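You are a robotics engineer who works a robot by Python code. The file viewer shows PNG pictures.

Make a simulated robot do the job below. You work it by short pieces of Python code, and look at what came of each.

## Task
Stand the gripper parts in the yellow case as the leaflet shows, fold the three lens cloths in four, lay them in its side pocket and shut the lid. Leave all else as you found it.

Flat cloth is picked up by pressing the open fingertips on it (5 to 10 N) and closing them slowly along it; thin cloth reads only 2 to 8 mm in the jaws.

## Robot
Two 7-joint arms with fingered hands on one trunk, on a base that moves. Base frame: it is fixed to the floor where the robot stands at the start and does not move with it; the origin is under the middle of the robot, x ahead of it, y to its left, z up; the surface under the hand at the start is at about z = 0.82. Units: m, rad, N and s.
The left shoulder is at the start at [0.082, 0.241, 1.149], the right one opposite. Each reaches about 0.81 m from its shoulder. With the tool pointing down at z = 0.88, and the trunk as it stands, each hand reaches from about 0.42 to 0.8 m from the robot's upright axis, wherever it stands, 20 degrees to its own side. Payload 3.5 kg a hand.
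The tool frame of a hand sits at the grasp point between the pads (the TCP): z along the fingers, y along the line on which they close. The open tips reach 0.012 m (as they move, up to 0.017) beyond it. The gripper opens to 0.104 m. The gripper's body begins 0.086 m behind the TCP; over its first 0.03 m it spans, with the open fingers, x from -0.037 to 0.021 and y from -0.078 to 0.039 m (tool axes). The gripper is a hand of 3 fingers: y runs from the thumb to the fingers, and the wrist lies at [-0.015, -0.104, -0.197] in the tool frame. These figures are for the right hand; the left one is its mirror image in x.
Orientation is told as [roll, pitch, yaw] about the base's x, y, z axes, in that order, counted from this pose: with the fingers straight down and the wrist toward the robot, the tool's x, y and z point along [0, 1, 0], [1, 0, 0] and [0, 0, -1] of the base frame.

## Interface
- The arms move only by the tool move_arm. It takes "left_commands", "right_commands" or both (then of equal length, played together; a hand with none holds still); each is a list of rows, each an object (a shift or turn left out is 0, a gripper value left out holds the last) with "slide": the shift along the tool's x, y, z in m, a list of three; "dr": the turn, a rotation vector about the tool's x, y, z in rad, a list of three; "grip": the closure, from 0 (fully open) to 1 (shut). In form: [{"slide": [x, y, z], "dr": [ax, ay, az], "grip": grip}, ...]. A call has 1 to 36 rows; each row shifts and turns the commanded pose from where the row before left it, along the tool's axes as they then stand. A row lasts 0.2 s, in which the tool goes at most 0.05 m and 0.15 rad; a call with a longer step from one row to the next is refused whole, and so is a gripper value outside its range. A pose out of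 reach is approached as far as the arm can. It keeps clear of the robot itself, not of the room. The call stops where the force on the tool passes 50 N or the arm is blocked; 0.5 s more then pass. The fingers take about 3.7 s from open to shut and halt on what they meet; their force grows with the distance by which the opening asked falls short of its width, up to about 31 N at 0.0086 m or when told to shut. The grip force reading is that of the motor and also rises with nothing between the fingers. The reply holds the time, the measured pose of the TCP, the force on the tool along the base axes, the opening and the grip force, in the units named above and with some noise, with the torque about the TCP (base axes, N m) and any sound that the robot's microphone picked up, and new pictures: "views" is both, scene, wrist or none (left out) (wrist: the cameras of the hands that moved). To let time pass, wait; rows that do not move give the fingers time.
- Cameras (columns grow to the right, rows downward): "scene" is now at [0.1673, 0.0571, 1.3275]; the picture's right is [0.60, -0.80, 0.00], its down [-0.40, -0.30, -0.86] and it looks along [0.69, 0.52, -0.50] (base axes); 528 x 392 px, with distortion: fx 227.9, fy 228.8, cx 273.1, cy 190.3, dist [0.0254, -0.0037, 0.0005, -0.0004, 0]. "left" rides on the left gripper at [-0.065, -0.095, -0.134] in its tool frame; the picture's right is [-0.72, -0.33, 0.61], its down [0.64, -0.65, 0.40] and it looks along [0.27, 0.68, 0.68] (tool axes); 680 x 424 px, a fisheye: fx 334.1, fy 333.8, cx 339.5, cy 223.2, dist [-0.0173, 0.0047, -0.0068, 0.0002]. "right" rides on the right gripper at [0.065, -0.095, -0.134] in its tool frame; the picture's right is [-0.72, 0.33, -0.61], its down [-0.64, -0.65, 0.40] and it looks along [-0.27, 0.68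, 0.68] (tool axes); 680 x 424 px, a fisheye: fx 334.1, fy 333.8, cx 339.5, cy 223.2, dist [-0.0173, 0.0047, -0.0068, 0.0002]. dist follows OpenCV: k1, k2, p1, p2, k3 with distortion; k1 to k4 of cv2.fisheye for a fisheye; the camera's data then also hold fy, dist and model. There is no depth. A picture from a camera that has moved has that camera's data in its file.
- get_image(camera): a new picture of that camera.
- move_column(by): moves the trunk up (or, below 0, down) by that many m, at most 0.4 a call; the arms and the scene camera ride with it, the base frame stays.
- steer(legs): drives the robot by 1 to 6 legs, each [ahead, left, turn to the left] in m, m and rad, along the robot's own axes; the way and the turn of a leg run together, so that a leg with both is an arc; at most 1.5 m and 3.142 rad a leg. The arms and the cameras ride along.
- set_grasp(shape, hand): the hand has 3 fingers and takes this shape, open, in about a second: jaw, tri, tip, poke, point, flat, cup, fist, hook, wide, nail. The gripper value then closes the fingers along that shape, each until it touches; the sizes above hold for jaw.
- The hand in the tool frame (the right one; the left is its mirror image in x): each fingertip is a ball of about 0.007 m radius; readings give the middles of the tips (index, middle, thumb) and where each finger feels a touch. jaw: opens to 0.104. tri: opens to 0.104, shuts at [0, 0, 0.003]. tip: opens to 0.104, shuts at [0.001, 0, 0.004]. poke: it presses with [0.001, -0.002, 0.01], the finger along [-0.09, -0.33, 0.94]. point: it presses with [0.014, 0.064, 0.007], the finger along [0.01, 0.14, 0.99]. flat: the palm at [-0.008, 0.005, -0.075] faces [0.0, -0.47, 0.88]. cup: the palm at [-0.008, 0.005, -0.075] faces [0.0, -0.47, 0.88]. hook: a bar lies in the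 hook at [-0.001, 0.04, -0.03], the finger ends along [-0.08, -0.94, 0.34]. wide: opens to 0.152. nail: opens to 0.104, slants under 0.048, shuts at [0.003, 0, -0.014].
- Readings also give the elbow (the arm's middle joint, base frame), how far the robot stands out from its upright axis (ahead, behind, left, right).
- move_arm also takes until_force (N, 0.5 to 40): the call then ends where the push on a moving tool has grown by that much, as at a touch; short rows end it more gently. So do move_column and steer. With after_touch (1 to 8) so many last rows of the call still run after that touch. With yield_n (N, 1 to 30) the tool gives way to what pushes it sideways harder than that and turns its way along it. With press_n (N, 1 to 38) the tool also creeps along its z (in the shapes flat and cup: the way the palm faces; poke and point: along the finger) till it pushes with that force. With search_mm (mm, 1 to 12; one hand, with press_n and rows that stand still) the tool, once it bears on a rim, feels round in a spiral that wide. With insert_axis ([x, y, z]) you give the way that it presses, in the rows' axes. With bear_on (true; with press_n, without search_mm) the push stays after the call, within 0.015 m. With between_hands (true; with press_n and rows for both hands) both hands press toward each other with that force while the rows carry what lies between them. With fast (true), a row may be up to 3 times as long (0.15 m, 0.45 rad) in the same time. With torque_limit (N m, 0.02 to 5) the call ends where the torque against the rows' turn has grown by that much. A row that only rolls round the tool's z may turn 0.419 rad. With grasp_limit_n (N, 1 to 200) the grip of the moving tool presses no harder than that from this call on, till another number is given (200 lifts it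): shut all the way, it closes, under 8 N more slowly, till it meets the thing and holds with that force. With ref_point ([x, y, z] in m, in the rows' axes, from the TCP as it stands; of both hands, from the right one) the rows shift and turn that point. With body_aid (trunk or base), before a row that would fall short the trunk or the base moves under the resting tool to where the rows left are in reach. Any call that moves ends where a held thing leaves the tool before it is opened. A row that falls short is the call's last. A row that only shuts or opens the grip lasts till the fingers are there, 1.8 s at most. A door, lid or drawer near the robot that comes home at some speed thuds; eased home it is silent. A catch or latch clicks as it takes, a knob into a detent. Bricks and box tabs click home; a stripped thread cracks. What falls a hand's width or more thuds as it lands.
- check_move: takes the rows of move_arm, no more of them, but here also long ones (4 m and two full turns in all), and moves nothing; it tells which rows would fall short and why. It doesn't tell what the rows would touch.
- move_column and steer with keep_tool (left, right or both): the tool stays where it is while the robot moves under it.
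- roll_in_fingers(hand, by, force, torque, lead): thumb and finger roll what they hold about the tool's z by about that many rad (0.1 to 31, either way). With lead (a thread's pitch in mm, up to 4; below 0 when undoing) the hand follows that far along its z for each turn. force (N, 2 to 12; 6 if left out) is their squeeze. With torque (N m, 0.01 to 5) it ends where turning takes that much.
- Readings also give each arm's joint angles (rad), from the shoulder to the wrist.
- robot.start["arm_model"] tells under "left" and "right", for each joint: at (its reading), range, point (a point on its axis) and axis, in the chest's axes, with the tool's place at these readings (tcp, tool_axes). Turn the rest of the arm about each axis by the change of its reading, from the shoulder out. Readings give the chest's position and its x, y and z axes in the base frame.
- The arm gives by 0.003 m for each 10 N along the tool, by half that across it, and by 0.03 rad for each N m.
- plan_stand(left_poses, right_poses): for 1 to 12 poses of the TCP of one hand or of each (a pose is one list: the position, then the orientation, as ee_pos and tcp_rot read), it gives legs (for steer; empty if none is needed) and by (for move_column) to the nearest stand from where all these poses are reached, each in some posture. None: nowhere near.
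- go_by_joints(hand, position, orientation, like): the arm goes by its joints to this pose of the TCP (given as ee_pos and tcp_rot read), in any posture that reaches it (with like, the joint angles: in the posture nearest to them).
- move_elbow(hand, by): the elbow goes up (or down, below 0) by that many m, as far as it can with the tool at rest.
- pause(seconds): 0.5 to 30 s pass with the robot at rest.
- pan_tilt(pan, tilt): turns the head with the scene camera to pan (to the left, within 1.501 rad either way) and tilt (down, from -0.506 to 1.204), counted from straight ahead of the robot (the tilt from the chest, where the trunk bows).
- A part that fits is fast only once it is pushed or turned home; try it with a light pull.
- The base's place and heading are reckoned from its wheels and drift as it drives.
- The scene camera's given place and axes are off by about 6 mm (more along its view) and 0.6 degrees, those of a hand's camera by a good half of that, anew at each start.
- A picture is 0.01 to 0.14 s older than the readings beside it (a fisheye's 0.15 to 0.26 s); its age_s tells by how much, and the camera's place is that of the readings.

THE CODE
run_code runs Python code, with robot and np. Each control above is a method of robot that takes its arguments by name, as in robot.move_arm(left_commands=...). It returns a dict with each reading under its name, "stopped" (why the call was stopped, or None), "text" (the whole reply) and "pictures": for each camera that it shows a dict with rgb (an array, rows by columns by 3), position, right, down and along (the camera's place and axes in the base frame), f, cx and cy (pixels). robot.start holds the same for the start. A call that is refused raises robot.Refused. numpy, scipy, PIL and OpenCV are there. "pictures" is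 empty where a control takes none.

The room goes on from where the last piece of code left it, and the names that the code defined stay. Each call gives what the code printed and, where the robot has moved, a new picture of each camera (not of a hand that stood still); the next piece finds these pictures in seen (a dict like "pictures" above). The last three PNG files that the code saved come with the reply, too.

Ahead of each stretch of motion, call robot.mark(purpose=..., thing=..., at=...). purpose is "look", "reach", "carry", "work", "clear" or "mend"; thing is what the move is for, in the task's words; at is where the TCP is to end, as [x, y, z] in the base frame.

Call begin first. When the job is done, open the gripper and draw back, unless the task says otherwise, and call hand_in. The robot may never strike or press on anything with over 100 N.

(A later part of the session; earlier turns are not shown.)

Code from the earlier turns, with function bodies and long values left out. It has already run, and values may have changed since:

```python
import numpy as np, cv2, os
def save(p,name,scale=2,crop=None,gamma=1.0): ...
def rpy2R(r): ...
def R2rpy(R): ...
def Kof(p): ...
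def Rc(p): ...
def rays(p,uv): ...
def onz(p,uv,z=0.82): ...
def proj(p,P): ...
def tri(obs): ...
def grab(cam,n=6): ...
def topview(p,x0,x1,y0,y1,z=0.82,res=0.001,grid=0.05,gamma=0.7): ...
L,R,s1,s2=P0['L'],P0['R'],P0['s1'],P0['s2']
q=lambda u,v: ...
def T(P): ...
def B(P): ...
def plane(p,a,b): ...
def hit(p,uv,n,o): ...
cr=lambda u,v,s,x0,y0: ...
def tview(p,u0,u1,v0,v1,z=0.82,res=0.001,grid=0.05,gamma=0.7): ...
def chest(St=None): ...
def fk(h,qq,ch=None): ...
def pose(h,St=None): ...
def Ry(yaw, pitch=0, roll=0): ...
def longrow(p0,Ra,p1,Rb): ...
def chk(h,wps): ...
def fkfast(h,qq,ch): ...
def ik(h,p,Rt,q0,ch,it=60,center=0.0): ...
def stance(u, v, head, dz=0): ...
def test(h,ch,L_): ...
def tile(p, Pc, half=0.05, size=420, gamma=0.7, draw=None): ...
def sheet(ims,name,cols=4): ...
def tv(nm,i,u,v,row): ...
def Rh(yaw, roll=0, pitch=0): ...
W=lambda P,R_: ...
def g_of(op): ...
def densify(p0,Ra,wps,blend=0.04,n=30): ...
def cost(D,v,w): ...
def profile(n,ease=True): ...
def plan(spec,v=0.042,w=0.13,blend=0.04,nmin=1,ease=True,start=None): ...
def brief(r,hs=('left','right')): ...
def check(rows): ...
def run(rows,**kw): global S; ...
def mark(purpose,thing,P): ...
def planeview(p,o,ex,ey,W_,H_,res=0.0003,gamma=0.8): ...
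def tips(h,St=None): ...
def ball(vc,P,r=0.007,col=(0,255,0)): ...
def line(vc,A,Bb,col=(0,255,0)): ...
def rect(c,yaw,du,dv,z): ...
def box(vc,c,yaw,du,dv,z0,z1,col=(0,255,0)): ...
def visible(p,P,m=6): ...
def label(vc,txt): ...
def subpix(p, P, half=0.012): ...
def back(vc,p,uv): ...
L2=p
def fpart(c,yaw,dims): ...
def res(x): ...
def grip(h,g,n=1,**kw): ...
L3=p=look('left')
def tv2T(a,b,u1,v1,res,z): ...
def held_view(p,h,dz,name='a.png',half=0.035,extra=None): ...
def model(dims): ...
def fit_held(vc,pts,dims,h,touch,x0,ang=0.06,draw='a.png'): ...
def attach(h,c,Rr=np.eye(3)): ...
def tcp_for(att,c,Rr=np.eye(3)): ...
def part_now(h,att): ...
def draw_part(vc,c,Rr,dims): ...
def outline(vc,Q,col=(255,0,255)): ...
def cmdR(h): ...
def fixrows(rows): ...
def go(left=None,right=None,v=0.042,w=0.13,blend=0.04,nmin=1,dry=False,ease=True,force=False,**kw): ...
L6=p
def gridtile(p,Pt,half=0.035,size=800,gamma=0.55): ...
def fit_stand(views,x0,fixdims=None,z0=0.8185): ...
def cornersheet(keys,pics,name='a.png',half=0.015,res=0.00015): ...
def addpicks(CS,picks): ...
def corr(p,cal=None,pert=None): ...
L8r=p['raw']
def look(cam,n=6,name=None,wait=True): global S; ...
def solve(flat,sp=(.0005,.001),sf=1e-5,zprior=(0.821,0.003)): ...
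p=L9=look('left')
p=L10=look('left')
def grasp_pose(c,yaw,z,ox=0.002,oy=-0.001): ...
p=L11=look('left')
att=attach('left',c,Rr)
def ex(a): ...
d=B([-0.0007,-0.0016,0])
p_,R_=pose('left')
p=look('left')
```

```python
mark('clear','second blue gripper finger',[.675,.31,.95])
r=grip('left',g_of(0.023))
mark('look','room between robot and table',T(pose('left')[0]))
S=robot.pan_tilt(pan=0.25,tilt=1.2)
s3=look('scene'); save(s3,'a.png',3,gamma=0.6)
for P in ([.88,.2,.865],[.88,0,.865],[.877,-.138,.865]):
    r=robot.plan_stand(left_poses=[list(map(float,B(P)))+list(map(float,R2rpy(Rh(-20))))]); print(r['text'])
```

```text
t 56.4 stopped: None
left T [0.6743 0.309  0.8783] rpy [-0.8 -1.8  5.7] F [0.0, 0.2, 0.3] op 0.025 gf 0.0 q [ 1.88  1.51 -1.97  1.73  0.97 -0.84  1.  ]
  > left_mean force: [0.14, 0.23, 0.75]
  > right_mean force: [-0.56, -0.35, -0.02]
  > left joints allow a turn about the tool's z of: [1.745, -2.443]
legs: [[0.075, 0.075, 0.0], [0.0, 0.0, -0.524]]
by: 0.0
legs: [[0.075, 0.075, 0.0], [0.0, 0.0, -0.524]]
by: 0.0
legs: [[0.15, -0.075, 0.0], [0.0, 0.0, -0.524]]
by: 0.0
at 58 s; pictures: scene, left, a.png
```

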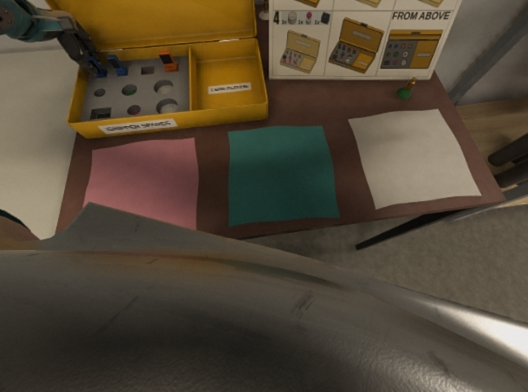

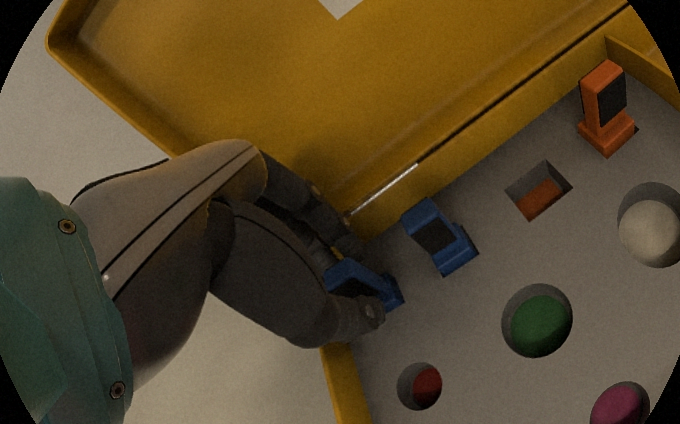

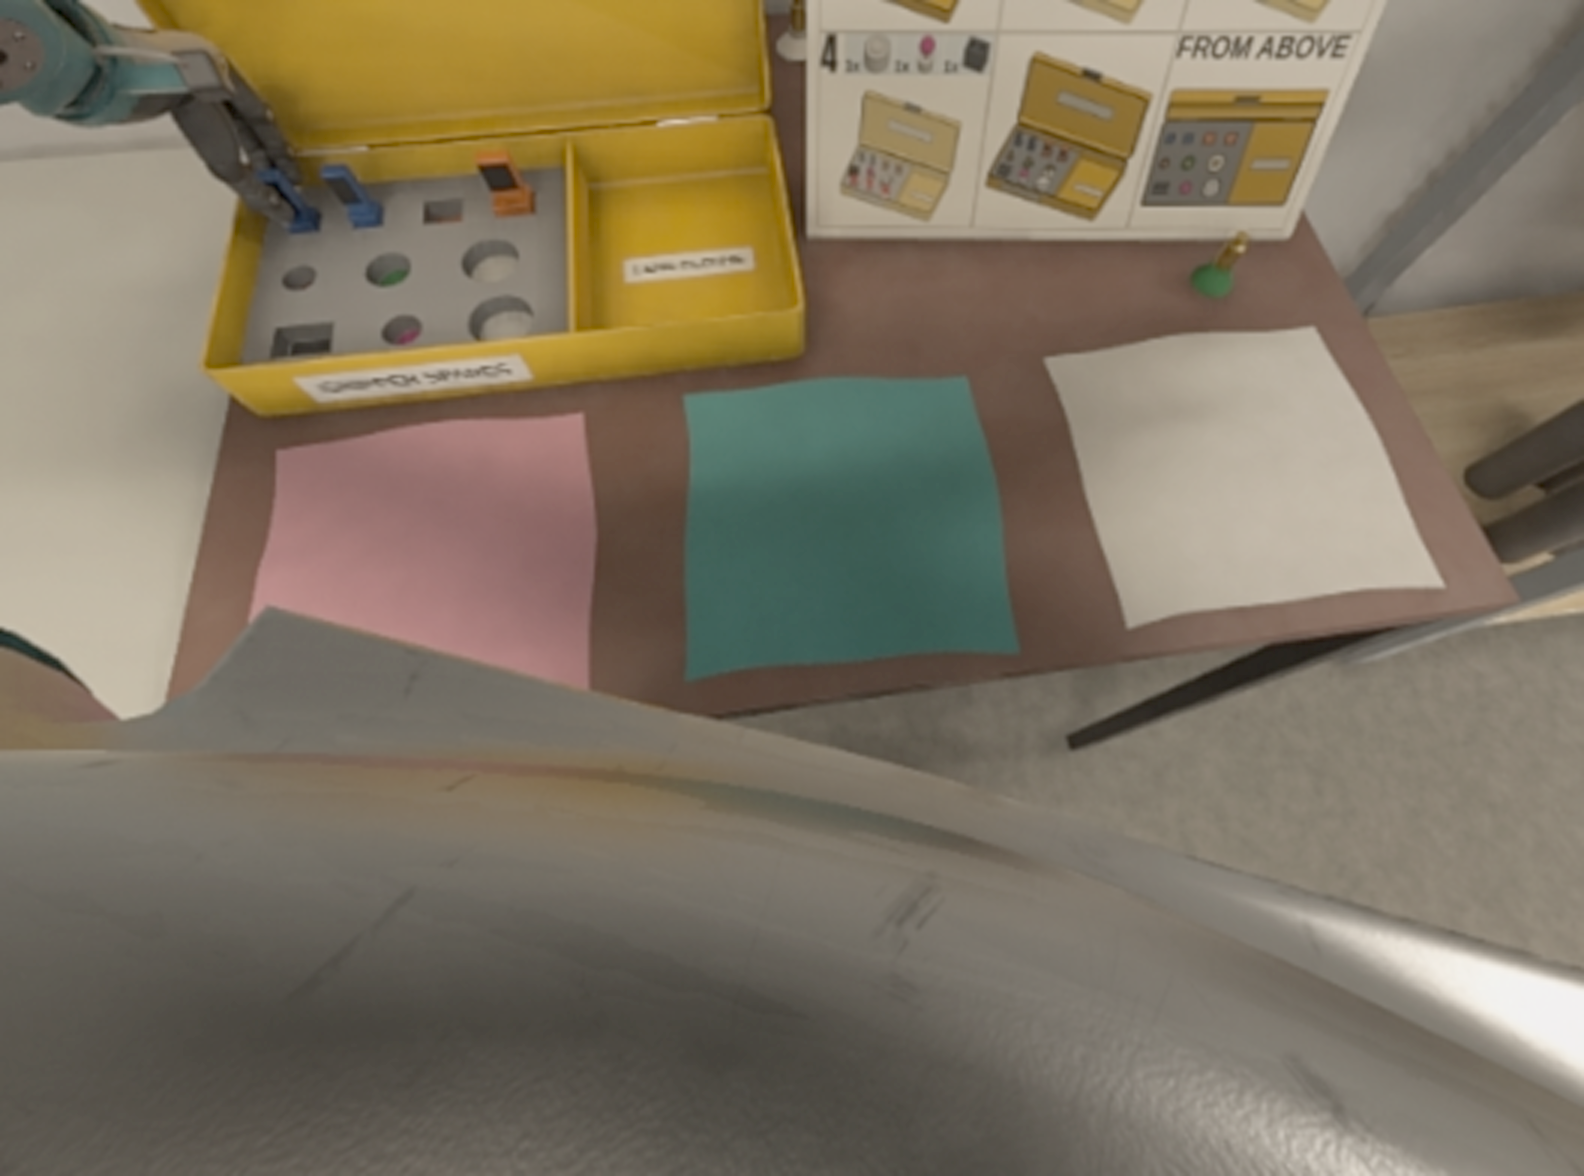

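```python
c1,c2=corr(s1),corr(s2)
print(c1['position'],c2['position'],s3['position'])
print('grey corner left',tri([(c2,q(500,596)),(s3,(np.array([270,606])+.5)/3-.5)]))
for nm,uv in (('teal top',q(690,935)),('teal l',q(597,975)),('teal r',q(790,975)),('grey corner r',q(1165,885)),('grey edge',q(900,975))):
    print(nm,[onz(c1,uv,z).round(3) for z in(1.2,0.82,0.5,0.25)])
c9=corr(L6)
for uv in (q(1630,615),q(1695,572),q(1695,705)): print([onz(c9,uv,z).round(3) for z in(0.82,0.5,0.25)])
save(L6,'a.png',5,crop=(520,150,680,330),gamma=0.7); save(s1,'b.png',4,crop=(180,320,528,392),gamma=0.7)
```

```text
[ 0.1685 -0.022   1.3002] [0.1469 0.0495 1.2924] [0.1463 0.0121 1.2769]
grey corner left (array([0.1616, 0.1342, 1.1399]), [0.0004, 0.0004])
teal top [array([ 0.174, -0.025,  1.2  ]), array([ 0.194, -0.036,  0.82 ]), array([ 0.211, -0.045,  0.5  ]), array([ 0.224, -0.052,  0.25 ])]
teal l [array([ 0.173, -0.012,  1.2  ]), array([0.189, 0.026, 0.82 ]), array([0.203, 0.058, 0.5  ]), array([0.214, 0.082, 0.25 ])]
teal r [array([ 0.167, -0.037,  1.2  ]), array([ 0.16 , -0.092,  0.82 ]), array([ 0.155, -0.139,  0.5  ]), array([ 0.15 , -0.176,  0.25 ])]
grey corner r [array([ 0.164, -0.092,  1.2  ]), array([ 0.145, -0.358,  0.82 ]), array([ 0.129, -0.582,  0.5  ]), array([ 0.116, -0.756,  0.25 ])]
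grey edge [array([ 0.163, -0.051,  1.2  ]), array([ 0.144, -0.16 ,  0.82 ]), array([ 0.128, -0.251,  0.5  ]), array([ 0.115, -0.323,  0.25 ])]
[array([ 0.273, -0.064,  0.82 ]), array([ 0.157, -0.146,  0.5  ]), array([ 0.066, -0.21 ,  0.25 ])]
[array([ 0.244, -0.068,  0.82 ]), array([ 0.092, -0.155,  0.5  ]), array([-0.027, -0.222,  0.25 ])]
[array([ 0.26 , -0.032,  0.82 ]), array([ 0.128, -0.072,  0.5  ]), array([ 0.025, -0.103,  0.25 ])]
at 58 s; pictures: a.png, b.png
```

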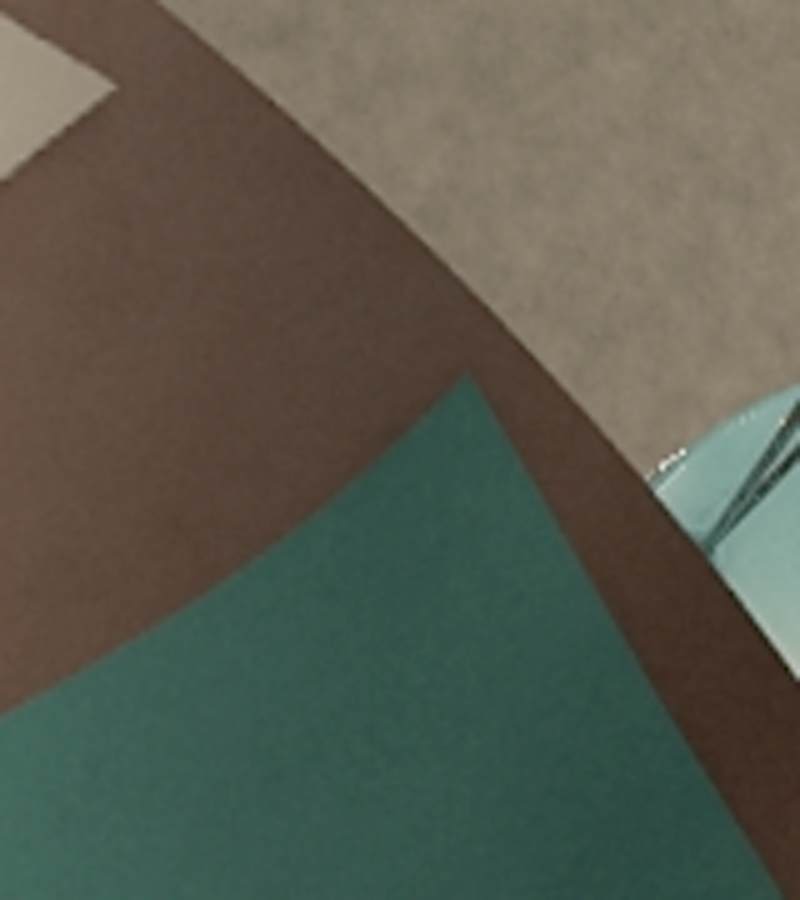

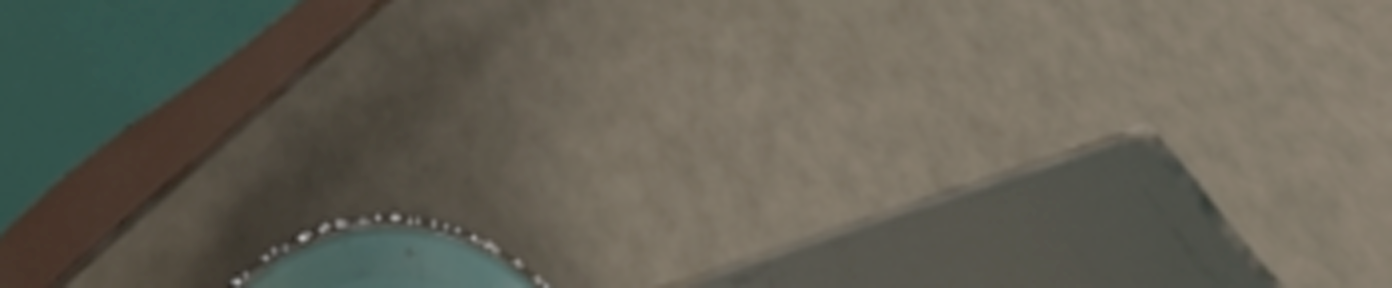

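```python
mark('look','gap between trunk and table, before stepping nearer',[.25,-.52,1.12])
go(left=dict(wps=[W([.674,.309,.96],Rh(3)),W([.60,.28,1.08],Rh(-15))]),right=dict(wps=[W([.27,-.50,1.12],Rh(70))]),dry=True)
```

```text
check(13 rows): right hand would fall short: row 2, 3, 4, 5, 6, 7, 8, 9, 10, 11, 12, 13 (row 2: joint 7 at its end (1 is at the shoulder); short by 0.012 m and 0.087 rad; another posture of the arm reaches the last pose; with body_aid the robot looks for a place from which the rows are in reach)
NOT RUN
at 58 s; pictures: scene
```

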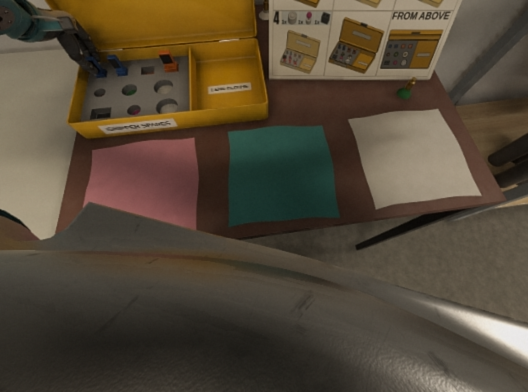

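```python
def camat(h,P,R_):
    src=L8r if h=='left' else R
    p0,R0_=src['tool']; o=dict(corr(src,pert={}))
    o['position']=P+R_@(R0_.T@(o['position']-p0))
    for k in('right','down','along'): o[k]=R_@(R0_.T@o[k])
    return o
pts=np.array([[.1,0,.82],[.0,0,.82],[.1,0,1.0],[.1,0,.6],B([.228,0,.82]),B([.228,.2,.82])])
for P,yaw in(([.45,.15,1.03],-125),([.45,.25,1.03],-115),([.42,.30,1.0],-110),([.45,.25,1.03],-135)):
    print(P,yaw,proj(camat('left',B(P),Rh(yaw)),pts).round(0).tolist())
    go(left=dict(wps=[W([.674,.309,.96],Rh(3)),W(P,Rh(yaw))]),dry=True)
```

```text
[0.45, 0.15, 1.03] -125 [[430.0, 82.0], [462.0, 45.0], [370.0, 1.0], [474.0, 153.0], [425.0, 147.0], [563.0, 158.0]]
check(20 rows): every row is in reach
[0.45, 0.25, 1.03] -115 [[421.0, 66.0], [457.0, 35.0], [364.0, -9.0], [465.0, 136.0], [403.0, 125.0], [518.0, 149.0]]
check(19 rows): every row is in reach
[0.42, 0.3, 1.0] -110 [[404.0, 56.0], [444.0, 25.0], [344.0, -19.0], [453.0, 127.0], [377.0, 114.0], [482.0, 144.0]]
check(18 rows): every row is in reach
[0.45, 0.25, 1.03] -135 [[351.0, 111.0], [378.0, 74.0], [287.0, 49.0], [406.0, 169.0], [347.0, 168.0], [461.0, 156.0]]
check(22 rows): every row is in reach
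at 58 s; pictures: scene
```

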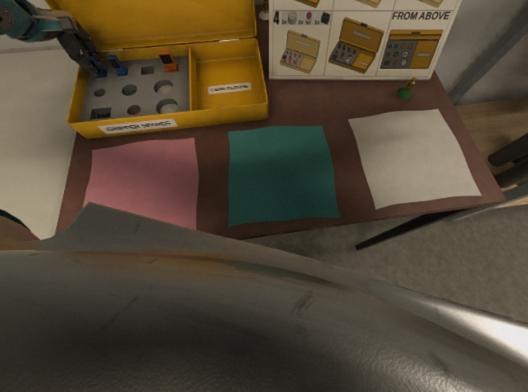

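```python
mark('look','gap between trunk and table, before stepping nearer',[.42,.28,1.0])
go(left=dict(wps=[W([.674,.309,.965],Rh(3)),W([.42,.28,1.0],Rh(-105))]))
LB=p=look('left'); save(p,'a.png',2.5,gamma=0.7)
```

```text
check(18 rows): every row is in reach
t 62.3 stopped: None
left T [0.4198 0.28   1.0001] rpy [   0.2   -0.2 -104.7] F [0.9, 0.2, 0.0] op 0.0252 gf 0.0 q [ 2.17  1.93 -1.71  2.05  2.18 -1.65 -1.18]
  > left joints allow a turn about the tool's z of: [0.873, -1.222]
at 63 s; pictures: scene, left, a.png
```

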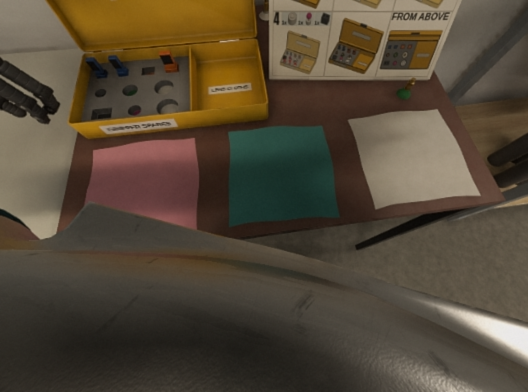

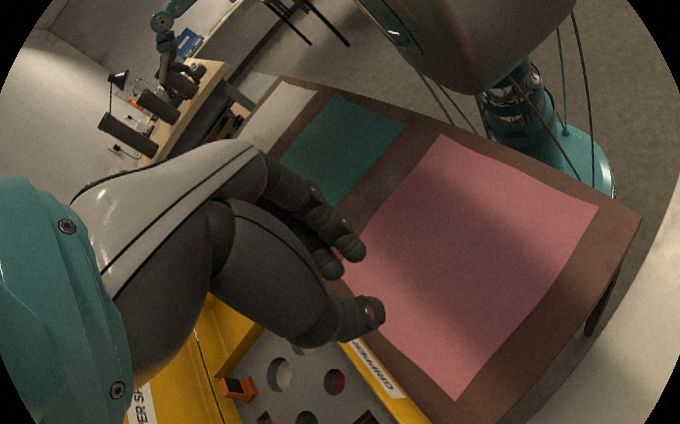

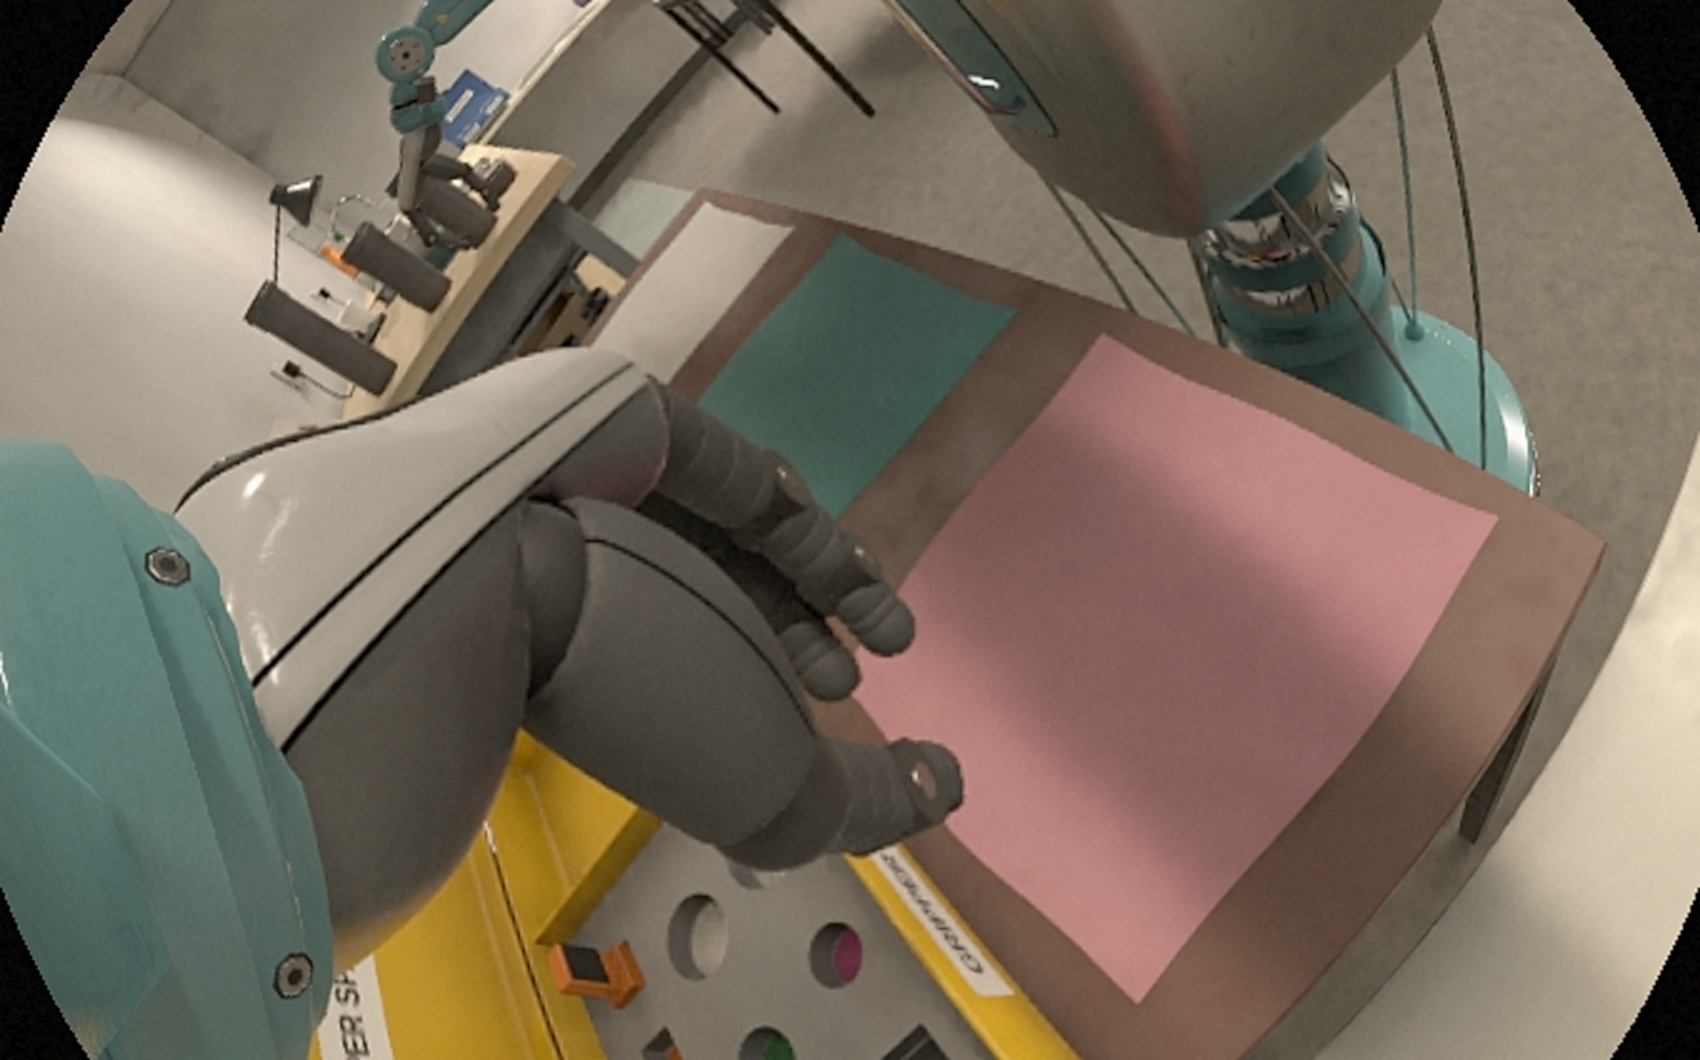

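```python
vc=tile(LB,np.array([0.02,0,0.75]),0.42,1100,0.7)
def circ(vc,c,r,col,n=48): 
    a=np.linspace(0,2*np.pi,n); P=np.c_[c[0]+r*np.cos(a),c[1]+r*np.sin(a),np.full(n,c[2])]
    cv2.polylines(vc['rgb'],[np.round(proj(vc,P)*16).astype(np.int32)],False,col,1,cv2.LINE_AA,4)
for z,r,col in((0.25,.23,(255,0,0)),(0.5,.08,(0,255,0)),(0.7,.08,(255,255,0)),(0.82,.08,(0,255,255)),(0.82,.14,(0,255,255)),(0.95,.14,(255,0,255))): circ(vc,[0,0,z],r,col)
line(vc,np.array([0,0,.2]),np.array([0,0,1.1]),(255,255,255))
sheet([vc],'a.png',1)
```

```text
at 63 s; pictures: a.png
```

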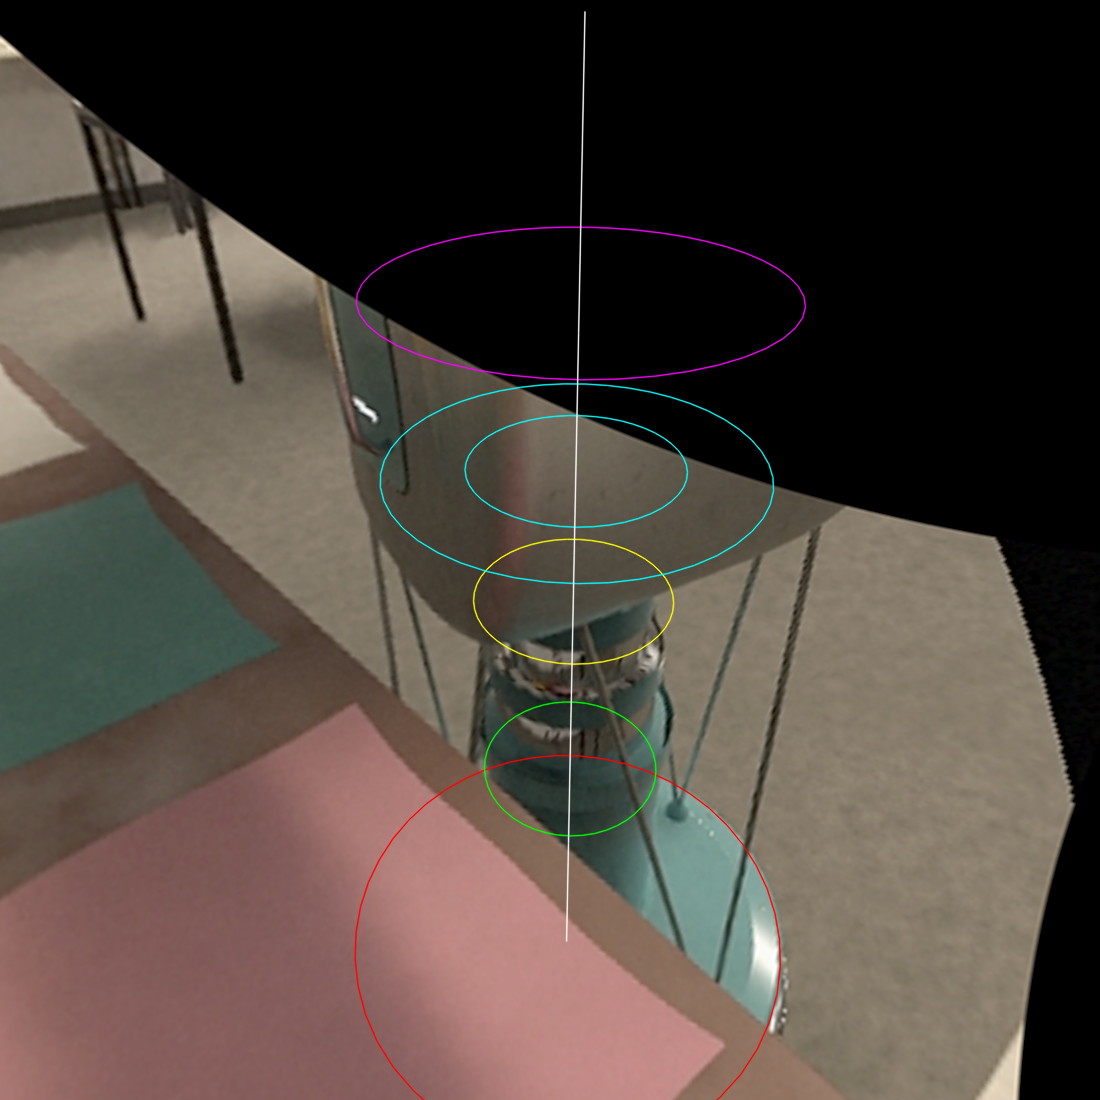

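```python
cands=[corr(L),corr(s2),L3,L9,L10,L11]
TT=[tile(pp,B([.765,.125,1.085]),0.07,600,0.6) for pp in cands]
sheet([label(dict(t,rgb=t['rgb'].copy()),pp['name']) for t,pp in zip(TT,cands)],'a.png',3)
TH_=[tile(pp,B([.722,v,.87]),0.045,600,0.6) for pp,v in((L3,-.03),(L10,-.03),(corr(R),-.03),(L11,.28),(L9,.28),(corr(R),.28))]
sheet([label(dict(t,rgb=t['rgb'].copy()),'') for t in TH_],'b.png',3)
```

```text
at 63 s; pictures: a.png, b.png
```

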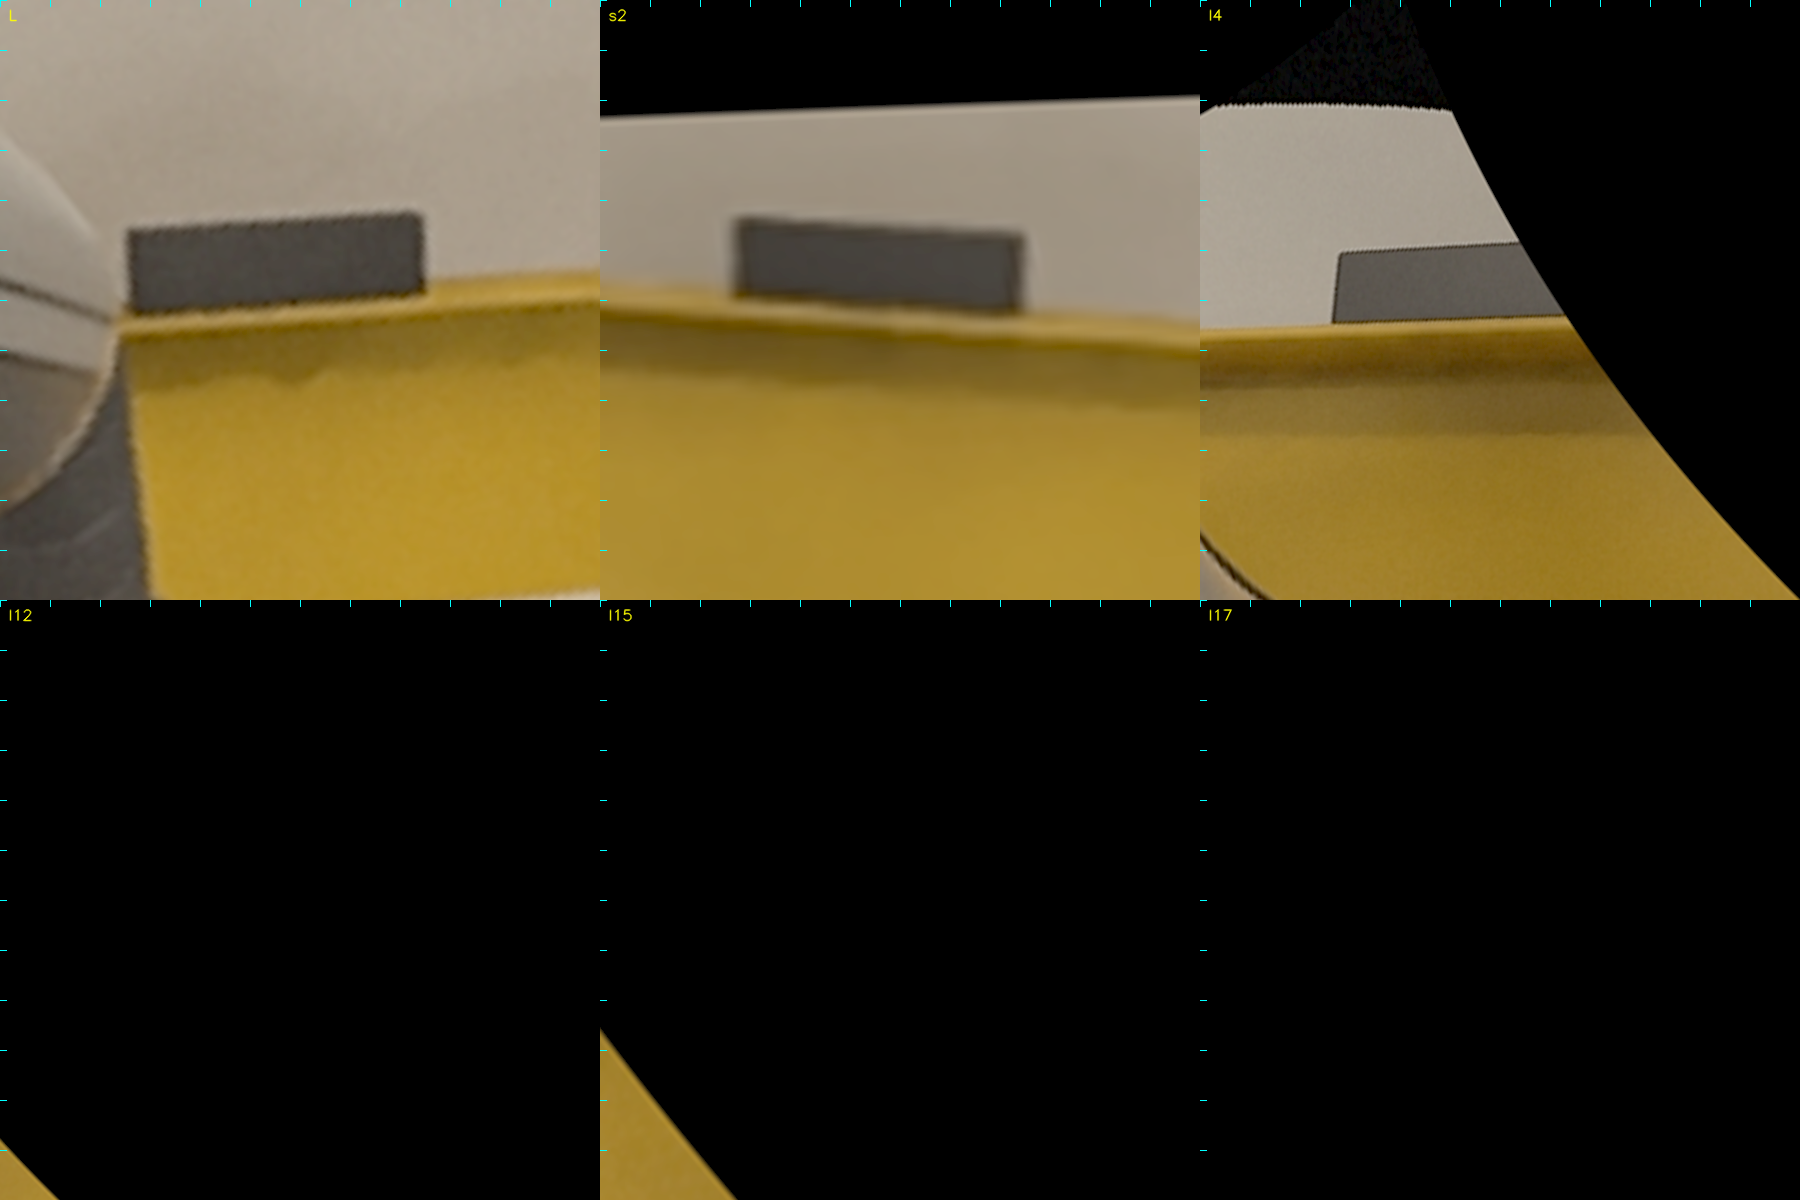

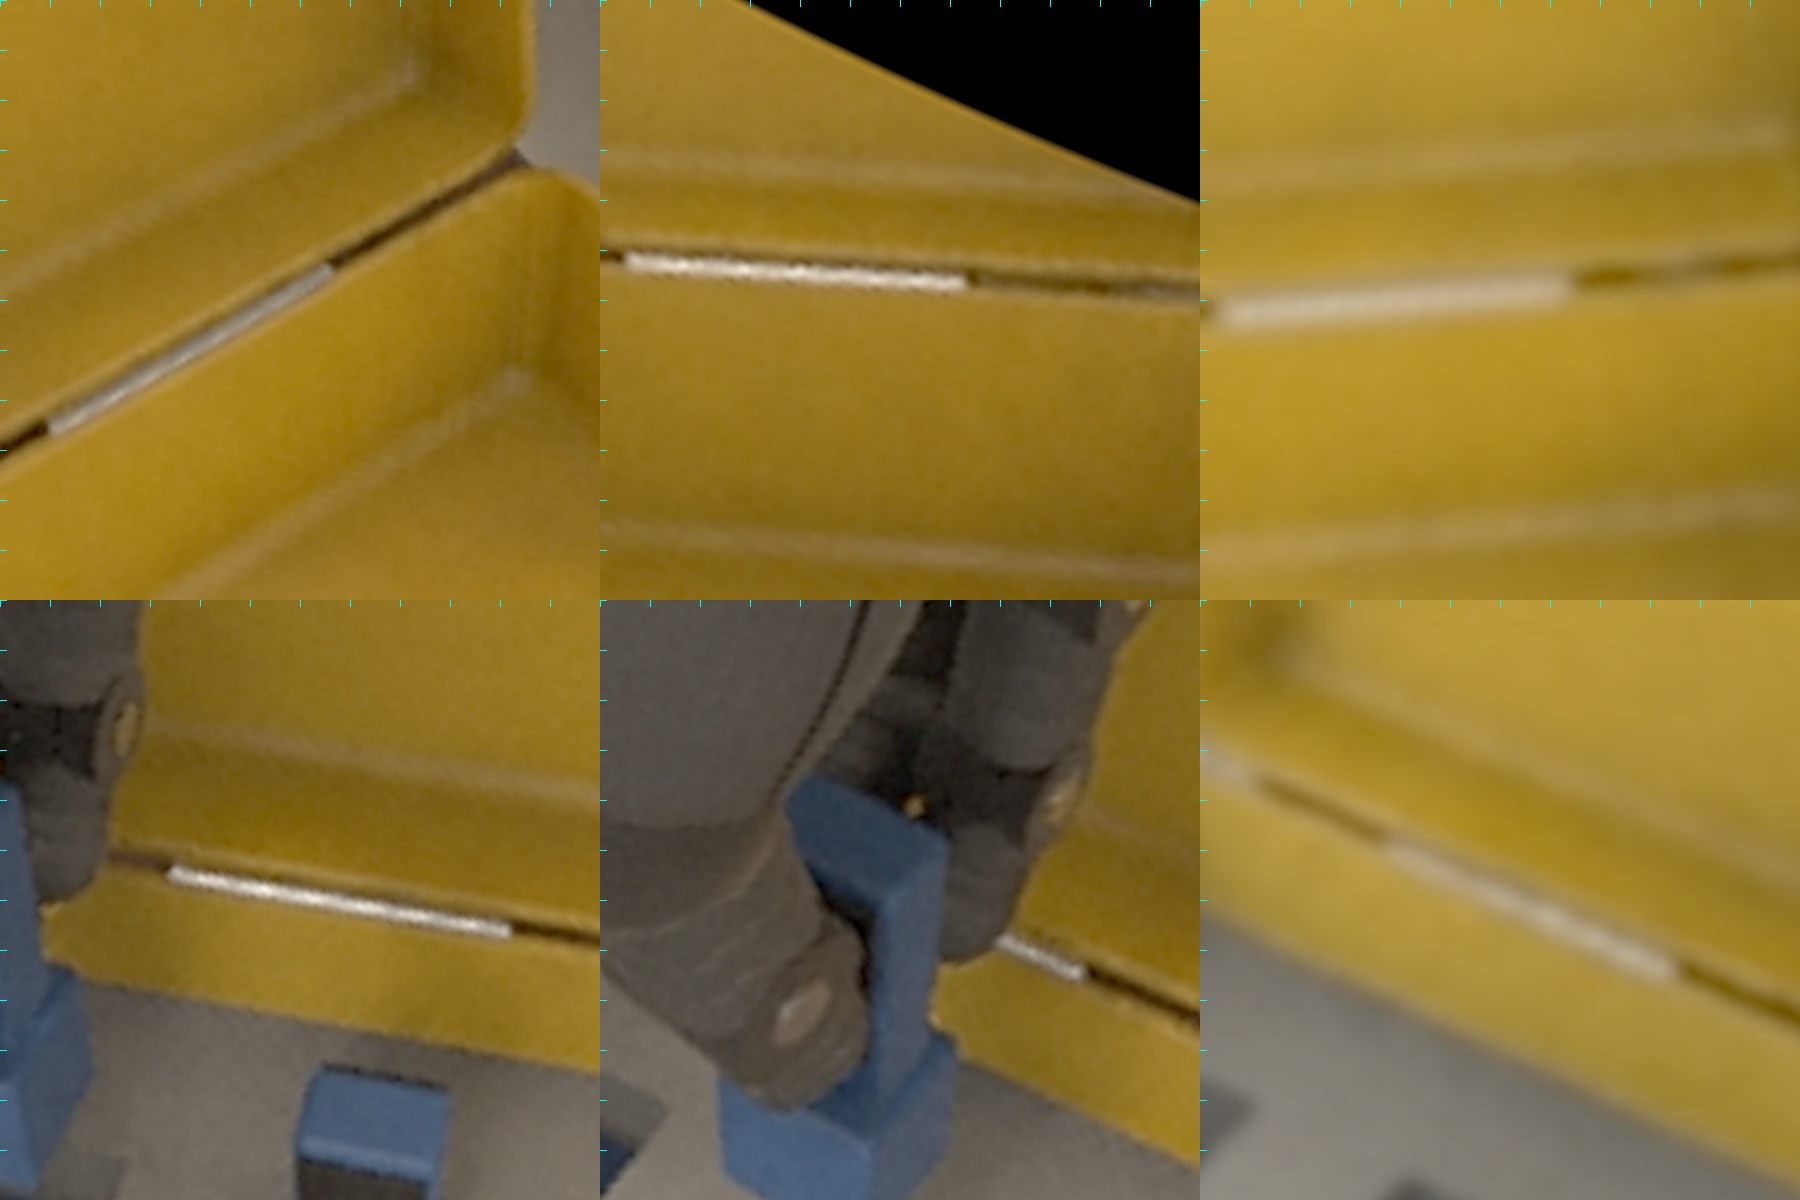

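```python
def t3(lst): X,e=tri(lst); return T(X).round(4),e
print('tab top-left',t3([(TT[0],(127,229)),(TT[1],(135,216)),(TT[2],(139,253))]))
print('tab bottom-left',t3([(TT[0],(132,315)),(TT[1],(133,298)),(TT[2],(133,323))]))
print('tab top-right',t3([(TT[0],(422,211)),(TT[1],(425,234))]))
print('tab bottom-right',t3([(TT[0],(426,296)),(TT[1],(423,314))]))
print('hinge R right end',t3([(TH_[0],(333,268)),(TH_[1],(367,284)),(TH_[2],(372,287))]))
print('hinge R left end',t3([(TH_[0],(49,431)),(TH_[1],(24,261)),(TH_[2],(18,315))]))
print('hinge L right end',t3([(TH_[3],(511,331)),(TH_[4],(486,374)),(TH_[5],(476,371))]))
print('hinge L left end',t3([(TH_[3],(168,274)),(TH_[5],(186,247))]))
cL,cR,c2=corr(L),corr(R),corr(s2)
print('lid top right',t3([(cL,q(897,20)),(cR,q(803,82)),(c2,q(1008,100))]))
print('case front right top',t3([(cL,q(1412,305)),(cR,q(541,640)),(c2,q(893,475))]))
print('case front left top',t3([(cL,q(1010,1022)),(c2,q(492,360))]))
print('label corner',t3([(cL,q(881,250)),(cR,q(559,92)),(L3,q(904,6))]),t3([(cL,q(924,293)),(cR,q(531,148)),(L3,q(1006,123))]))
print('leaflet tl',t3([(cR,cr(752,118,5,200,20)),(corr(L2),(48.5,121))]))
save(L3,'a.png',6,crop=(540,0,680,140),gamma=0.6)
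```

```text
tab top-left (array([0.7706, 0.1661, 1.101 ]), [0.0028, 0.0, 0.0028])
tab bottom-left (array([0.7658, 0.1655, 1.0821]), [0.0021, 0.0001, 0.0021])
tab top-right (array([0.7667, 0.0957, 1.1034]), [0.0009, 0.0009])
tab bottom-right (array([0.7624, 0.0953, 1.0846]), [0.0001, 0.0001])
hinge R right end (array([ 0.7248, -0.0399,  0.87  ]), [0.0015, 0.0016, 0.0017])
hinge R left end (array([0.7229, 0.0128, 0.8715]), [0.001, 0.0011, 0.0009])
hinge L right end (array([0.7217, 0.2485, 0.8719]), [0.0003, 0.0005, 0.0003])
hinge L left end (array([0.7211, 0.3002, 0.8715]), [0.0002, 0.0002])
lid top right (array([ 0.7603, -0.0789,  1.0828]), [0.0012, 0.0017, 0.0017])
case front right top (array([ 0.5122, -0.0845,  0.8706]), [0.0007, 0.0001, 0.0006])
case front left top (array([0.5104, 0.3387, 0.8724]), [0.0011, 0.0011])
label corner (array([0.7724, 0.0304, 0.9918]), [0.0023, 0.0016, 0.0026]) (array([0.7715, 0.0289, 0.9481]), [0.0014, 0.0009, 0.0019])
leaflet tl (array([ 0.7846, -0.1276,  1.0802]), [0.004, 0.004])
at 63 s; pictures: a.png
```

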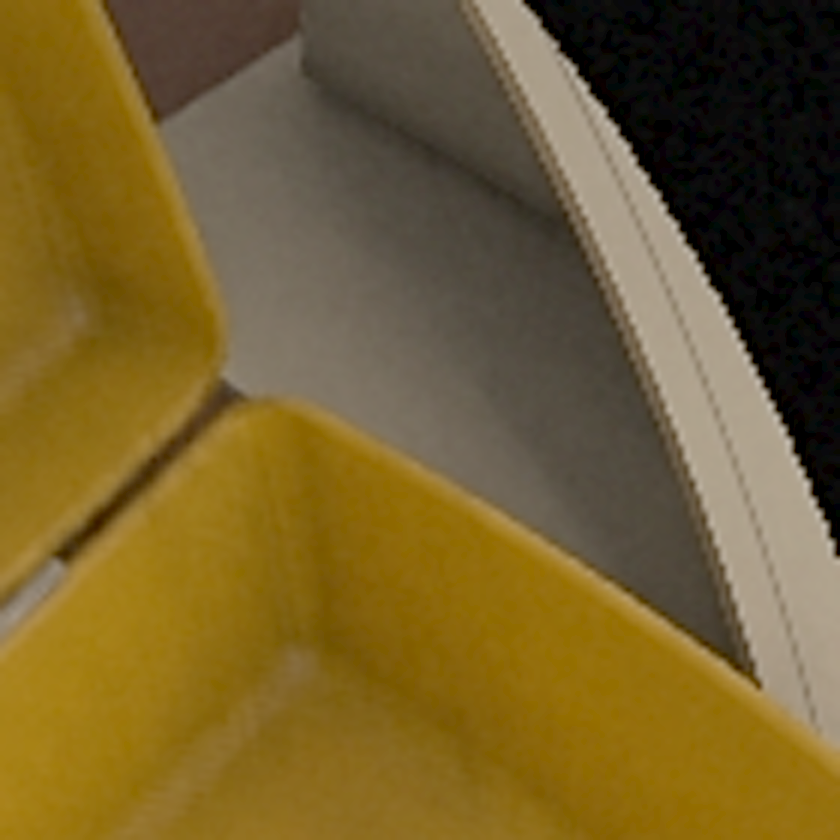

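```python
HG=np.array([0.7225,0.130,0.871])
def lidpt(th,r=0.227,t=0.009,v=0.130):
    a=np.radians(th); return np.array([HG[0]-r*np.cos(a)+t*np.sin(a),v,HG[2]+r*np.sin(a)+t*np.cos(a)])
print(lidpt(100),lidpt(0))
for ro in(-30,30): print(ro,T(Rh(-90,ro)@np.array([0.015,-0.104,-0.197])))
def arcposes(ths,r0,r1,yaw=-90,pitch=0):
    out=[]
    for th in ths:
        R_=Rh(yaw,r1+(r0-r1)*th/100,pitch); out.append((B(lidpt(th))-R_@[0,0,0.003],R_))
    return out
for r0,r1 in((30,10),(25,15),(35,0),(25,25)):
    A=arcposes(np.arange(100,-1,-10),r0,r1)
    print(r0,r1,chk('left',[(A[0][0]+[-.06,0,.05],A[0][1]),(A[0][0]+[0,0,.04],A[0][1])]+A)['text'][:330])
```

```text
[0.7708 0.13   1.093 ] [0.4955 0.13   0.88  ]
-30 [0.1115 0.104  0.1631]
30 [-0.0855  0.104   0.1781]
30 10 every row is in reach
left fingertips at the last pose, as now bent (base frame): [[0.408, 0.292, 0.878], [0.423, 0.298, 0.881], [0.398, 0.33, 0.881]]
25 15 every row is in reach
left fingertips at the last pose, as now bent (base frame): [[0.408, 0.292, 0.877], [0.423, 0.298, 0.882], [0.398, 0.33, 0.881]]
35 0 every row is in reach
left fingertips at the last pose, as now bent (base frame): [[0.408, 0.292, 0.879], [0.423, 0.298, 0.879], [0.398, 0.33, 0.881]]
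25 25 every row is in reach
left fingertips at the last pose, as now bent (base frame): [[0.409, 0.292, 0.876], [0.423, 0.298, 0.883], [0.398, 0.33, 0.881]]
at 63 s; pictures: scene
```

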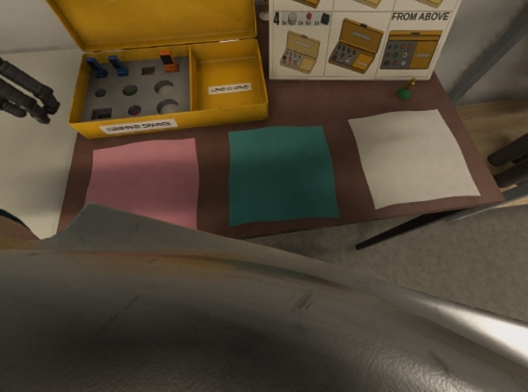

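```python
RL=Rh(-90,25); Pg=B(lidpt(100))-RL@[0,0,0.003]
mark('reach','lid tab, to lower the lid and get at the parts behind it',T(Pg))
S=robot.set_grasp(shape='tip',hand='left'); print(S['left_fingertips'],S['left_opening'])
go(left=dict(wps=[(Pg+B([-.13,0.04,.06]),RL),(Pg+B([-.012,0,.045]),RL)],grip=g_of(0.098)),blend=0.06)
LT=p=look('left'); save(p,'a.png',2.5,gamma=0.7); print(S['left_fingertips'],S['left_opening'])
```

```text
[[-0.0002, 0.0576, 0.0027], [0.009, -0.0035, -0.0447], [-0.0001, -0.0597, 0.0023]] 0.0966
check(12 rows): every row is in reach
t 67.0 stopped: None
left T [0.7575 0.1297 1.1406] rpy [ 24.5   0.  -90.4] F [1.3, 0.8, 1.0] op 0.0968 gf 0.1 q [ 2.11  0.87 -1.58  0.85  2.04 -1.33 -1.31]
  > left joints allow a turn about the tool's z of: [0.349, -3.491]
[[-0.0002, 0.0518, 0.0039], [0.0096, -0.0031, -0.0475], [0.0, -0.0568, 0.0032]] 0.0968
at 67 s; pictures: scene, left, a.png
```

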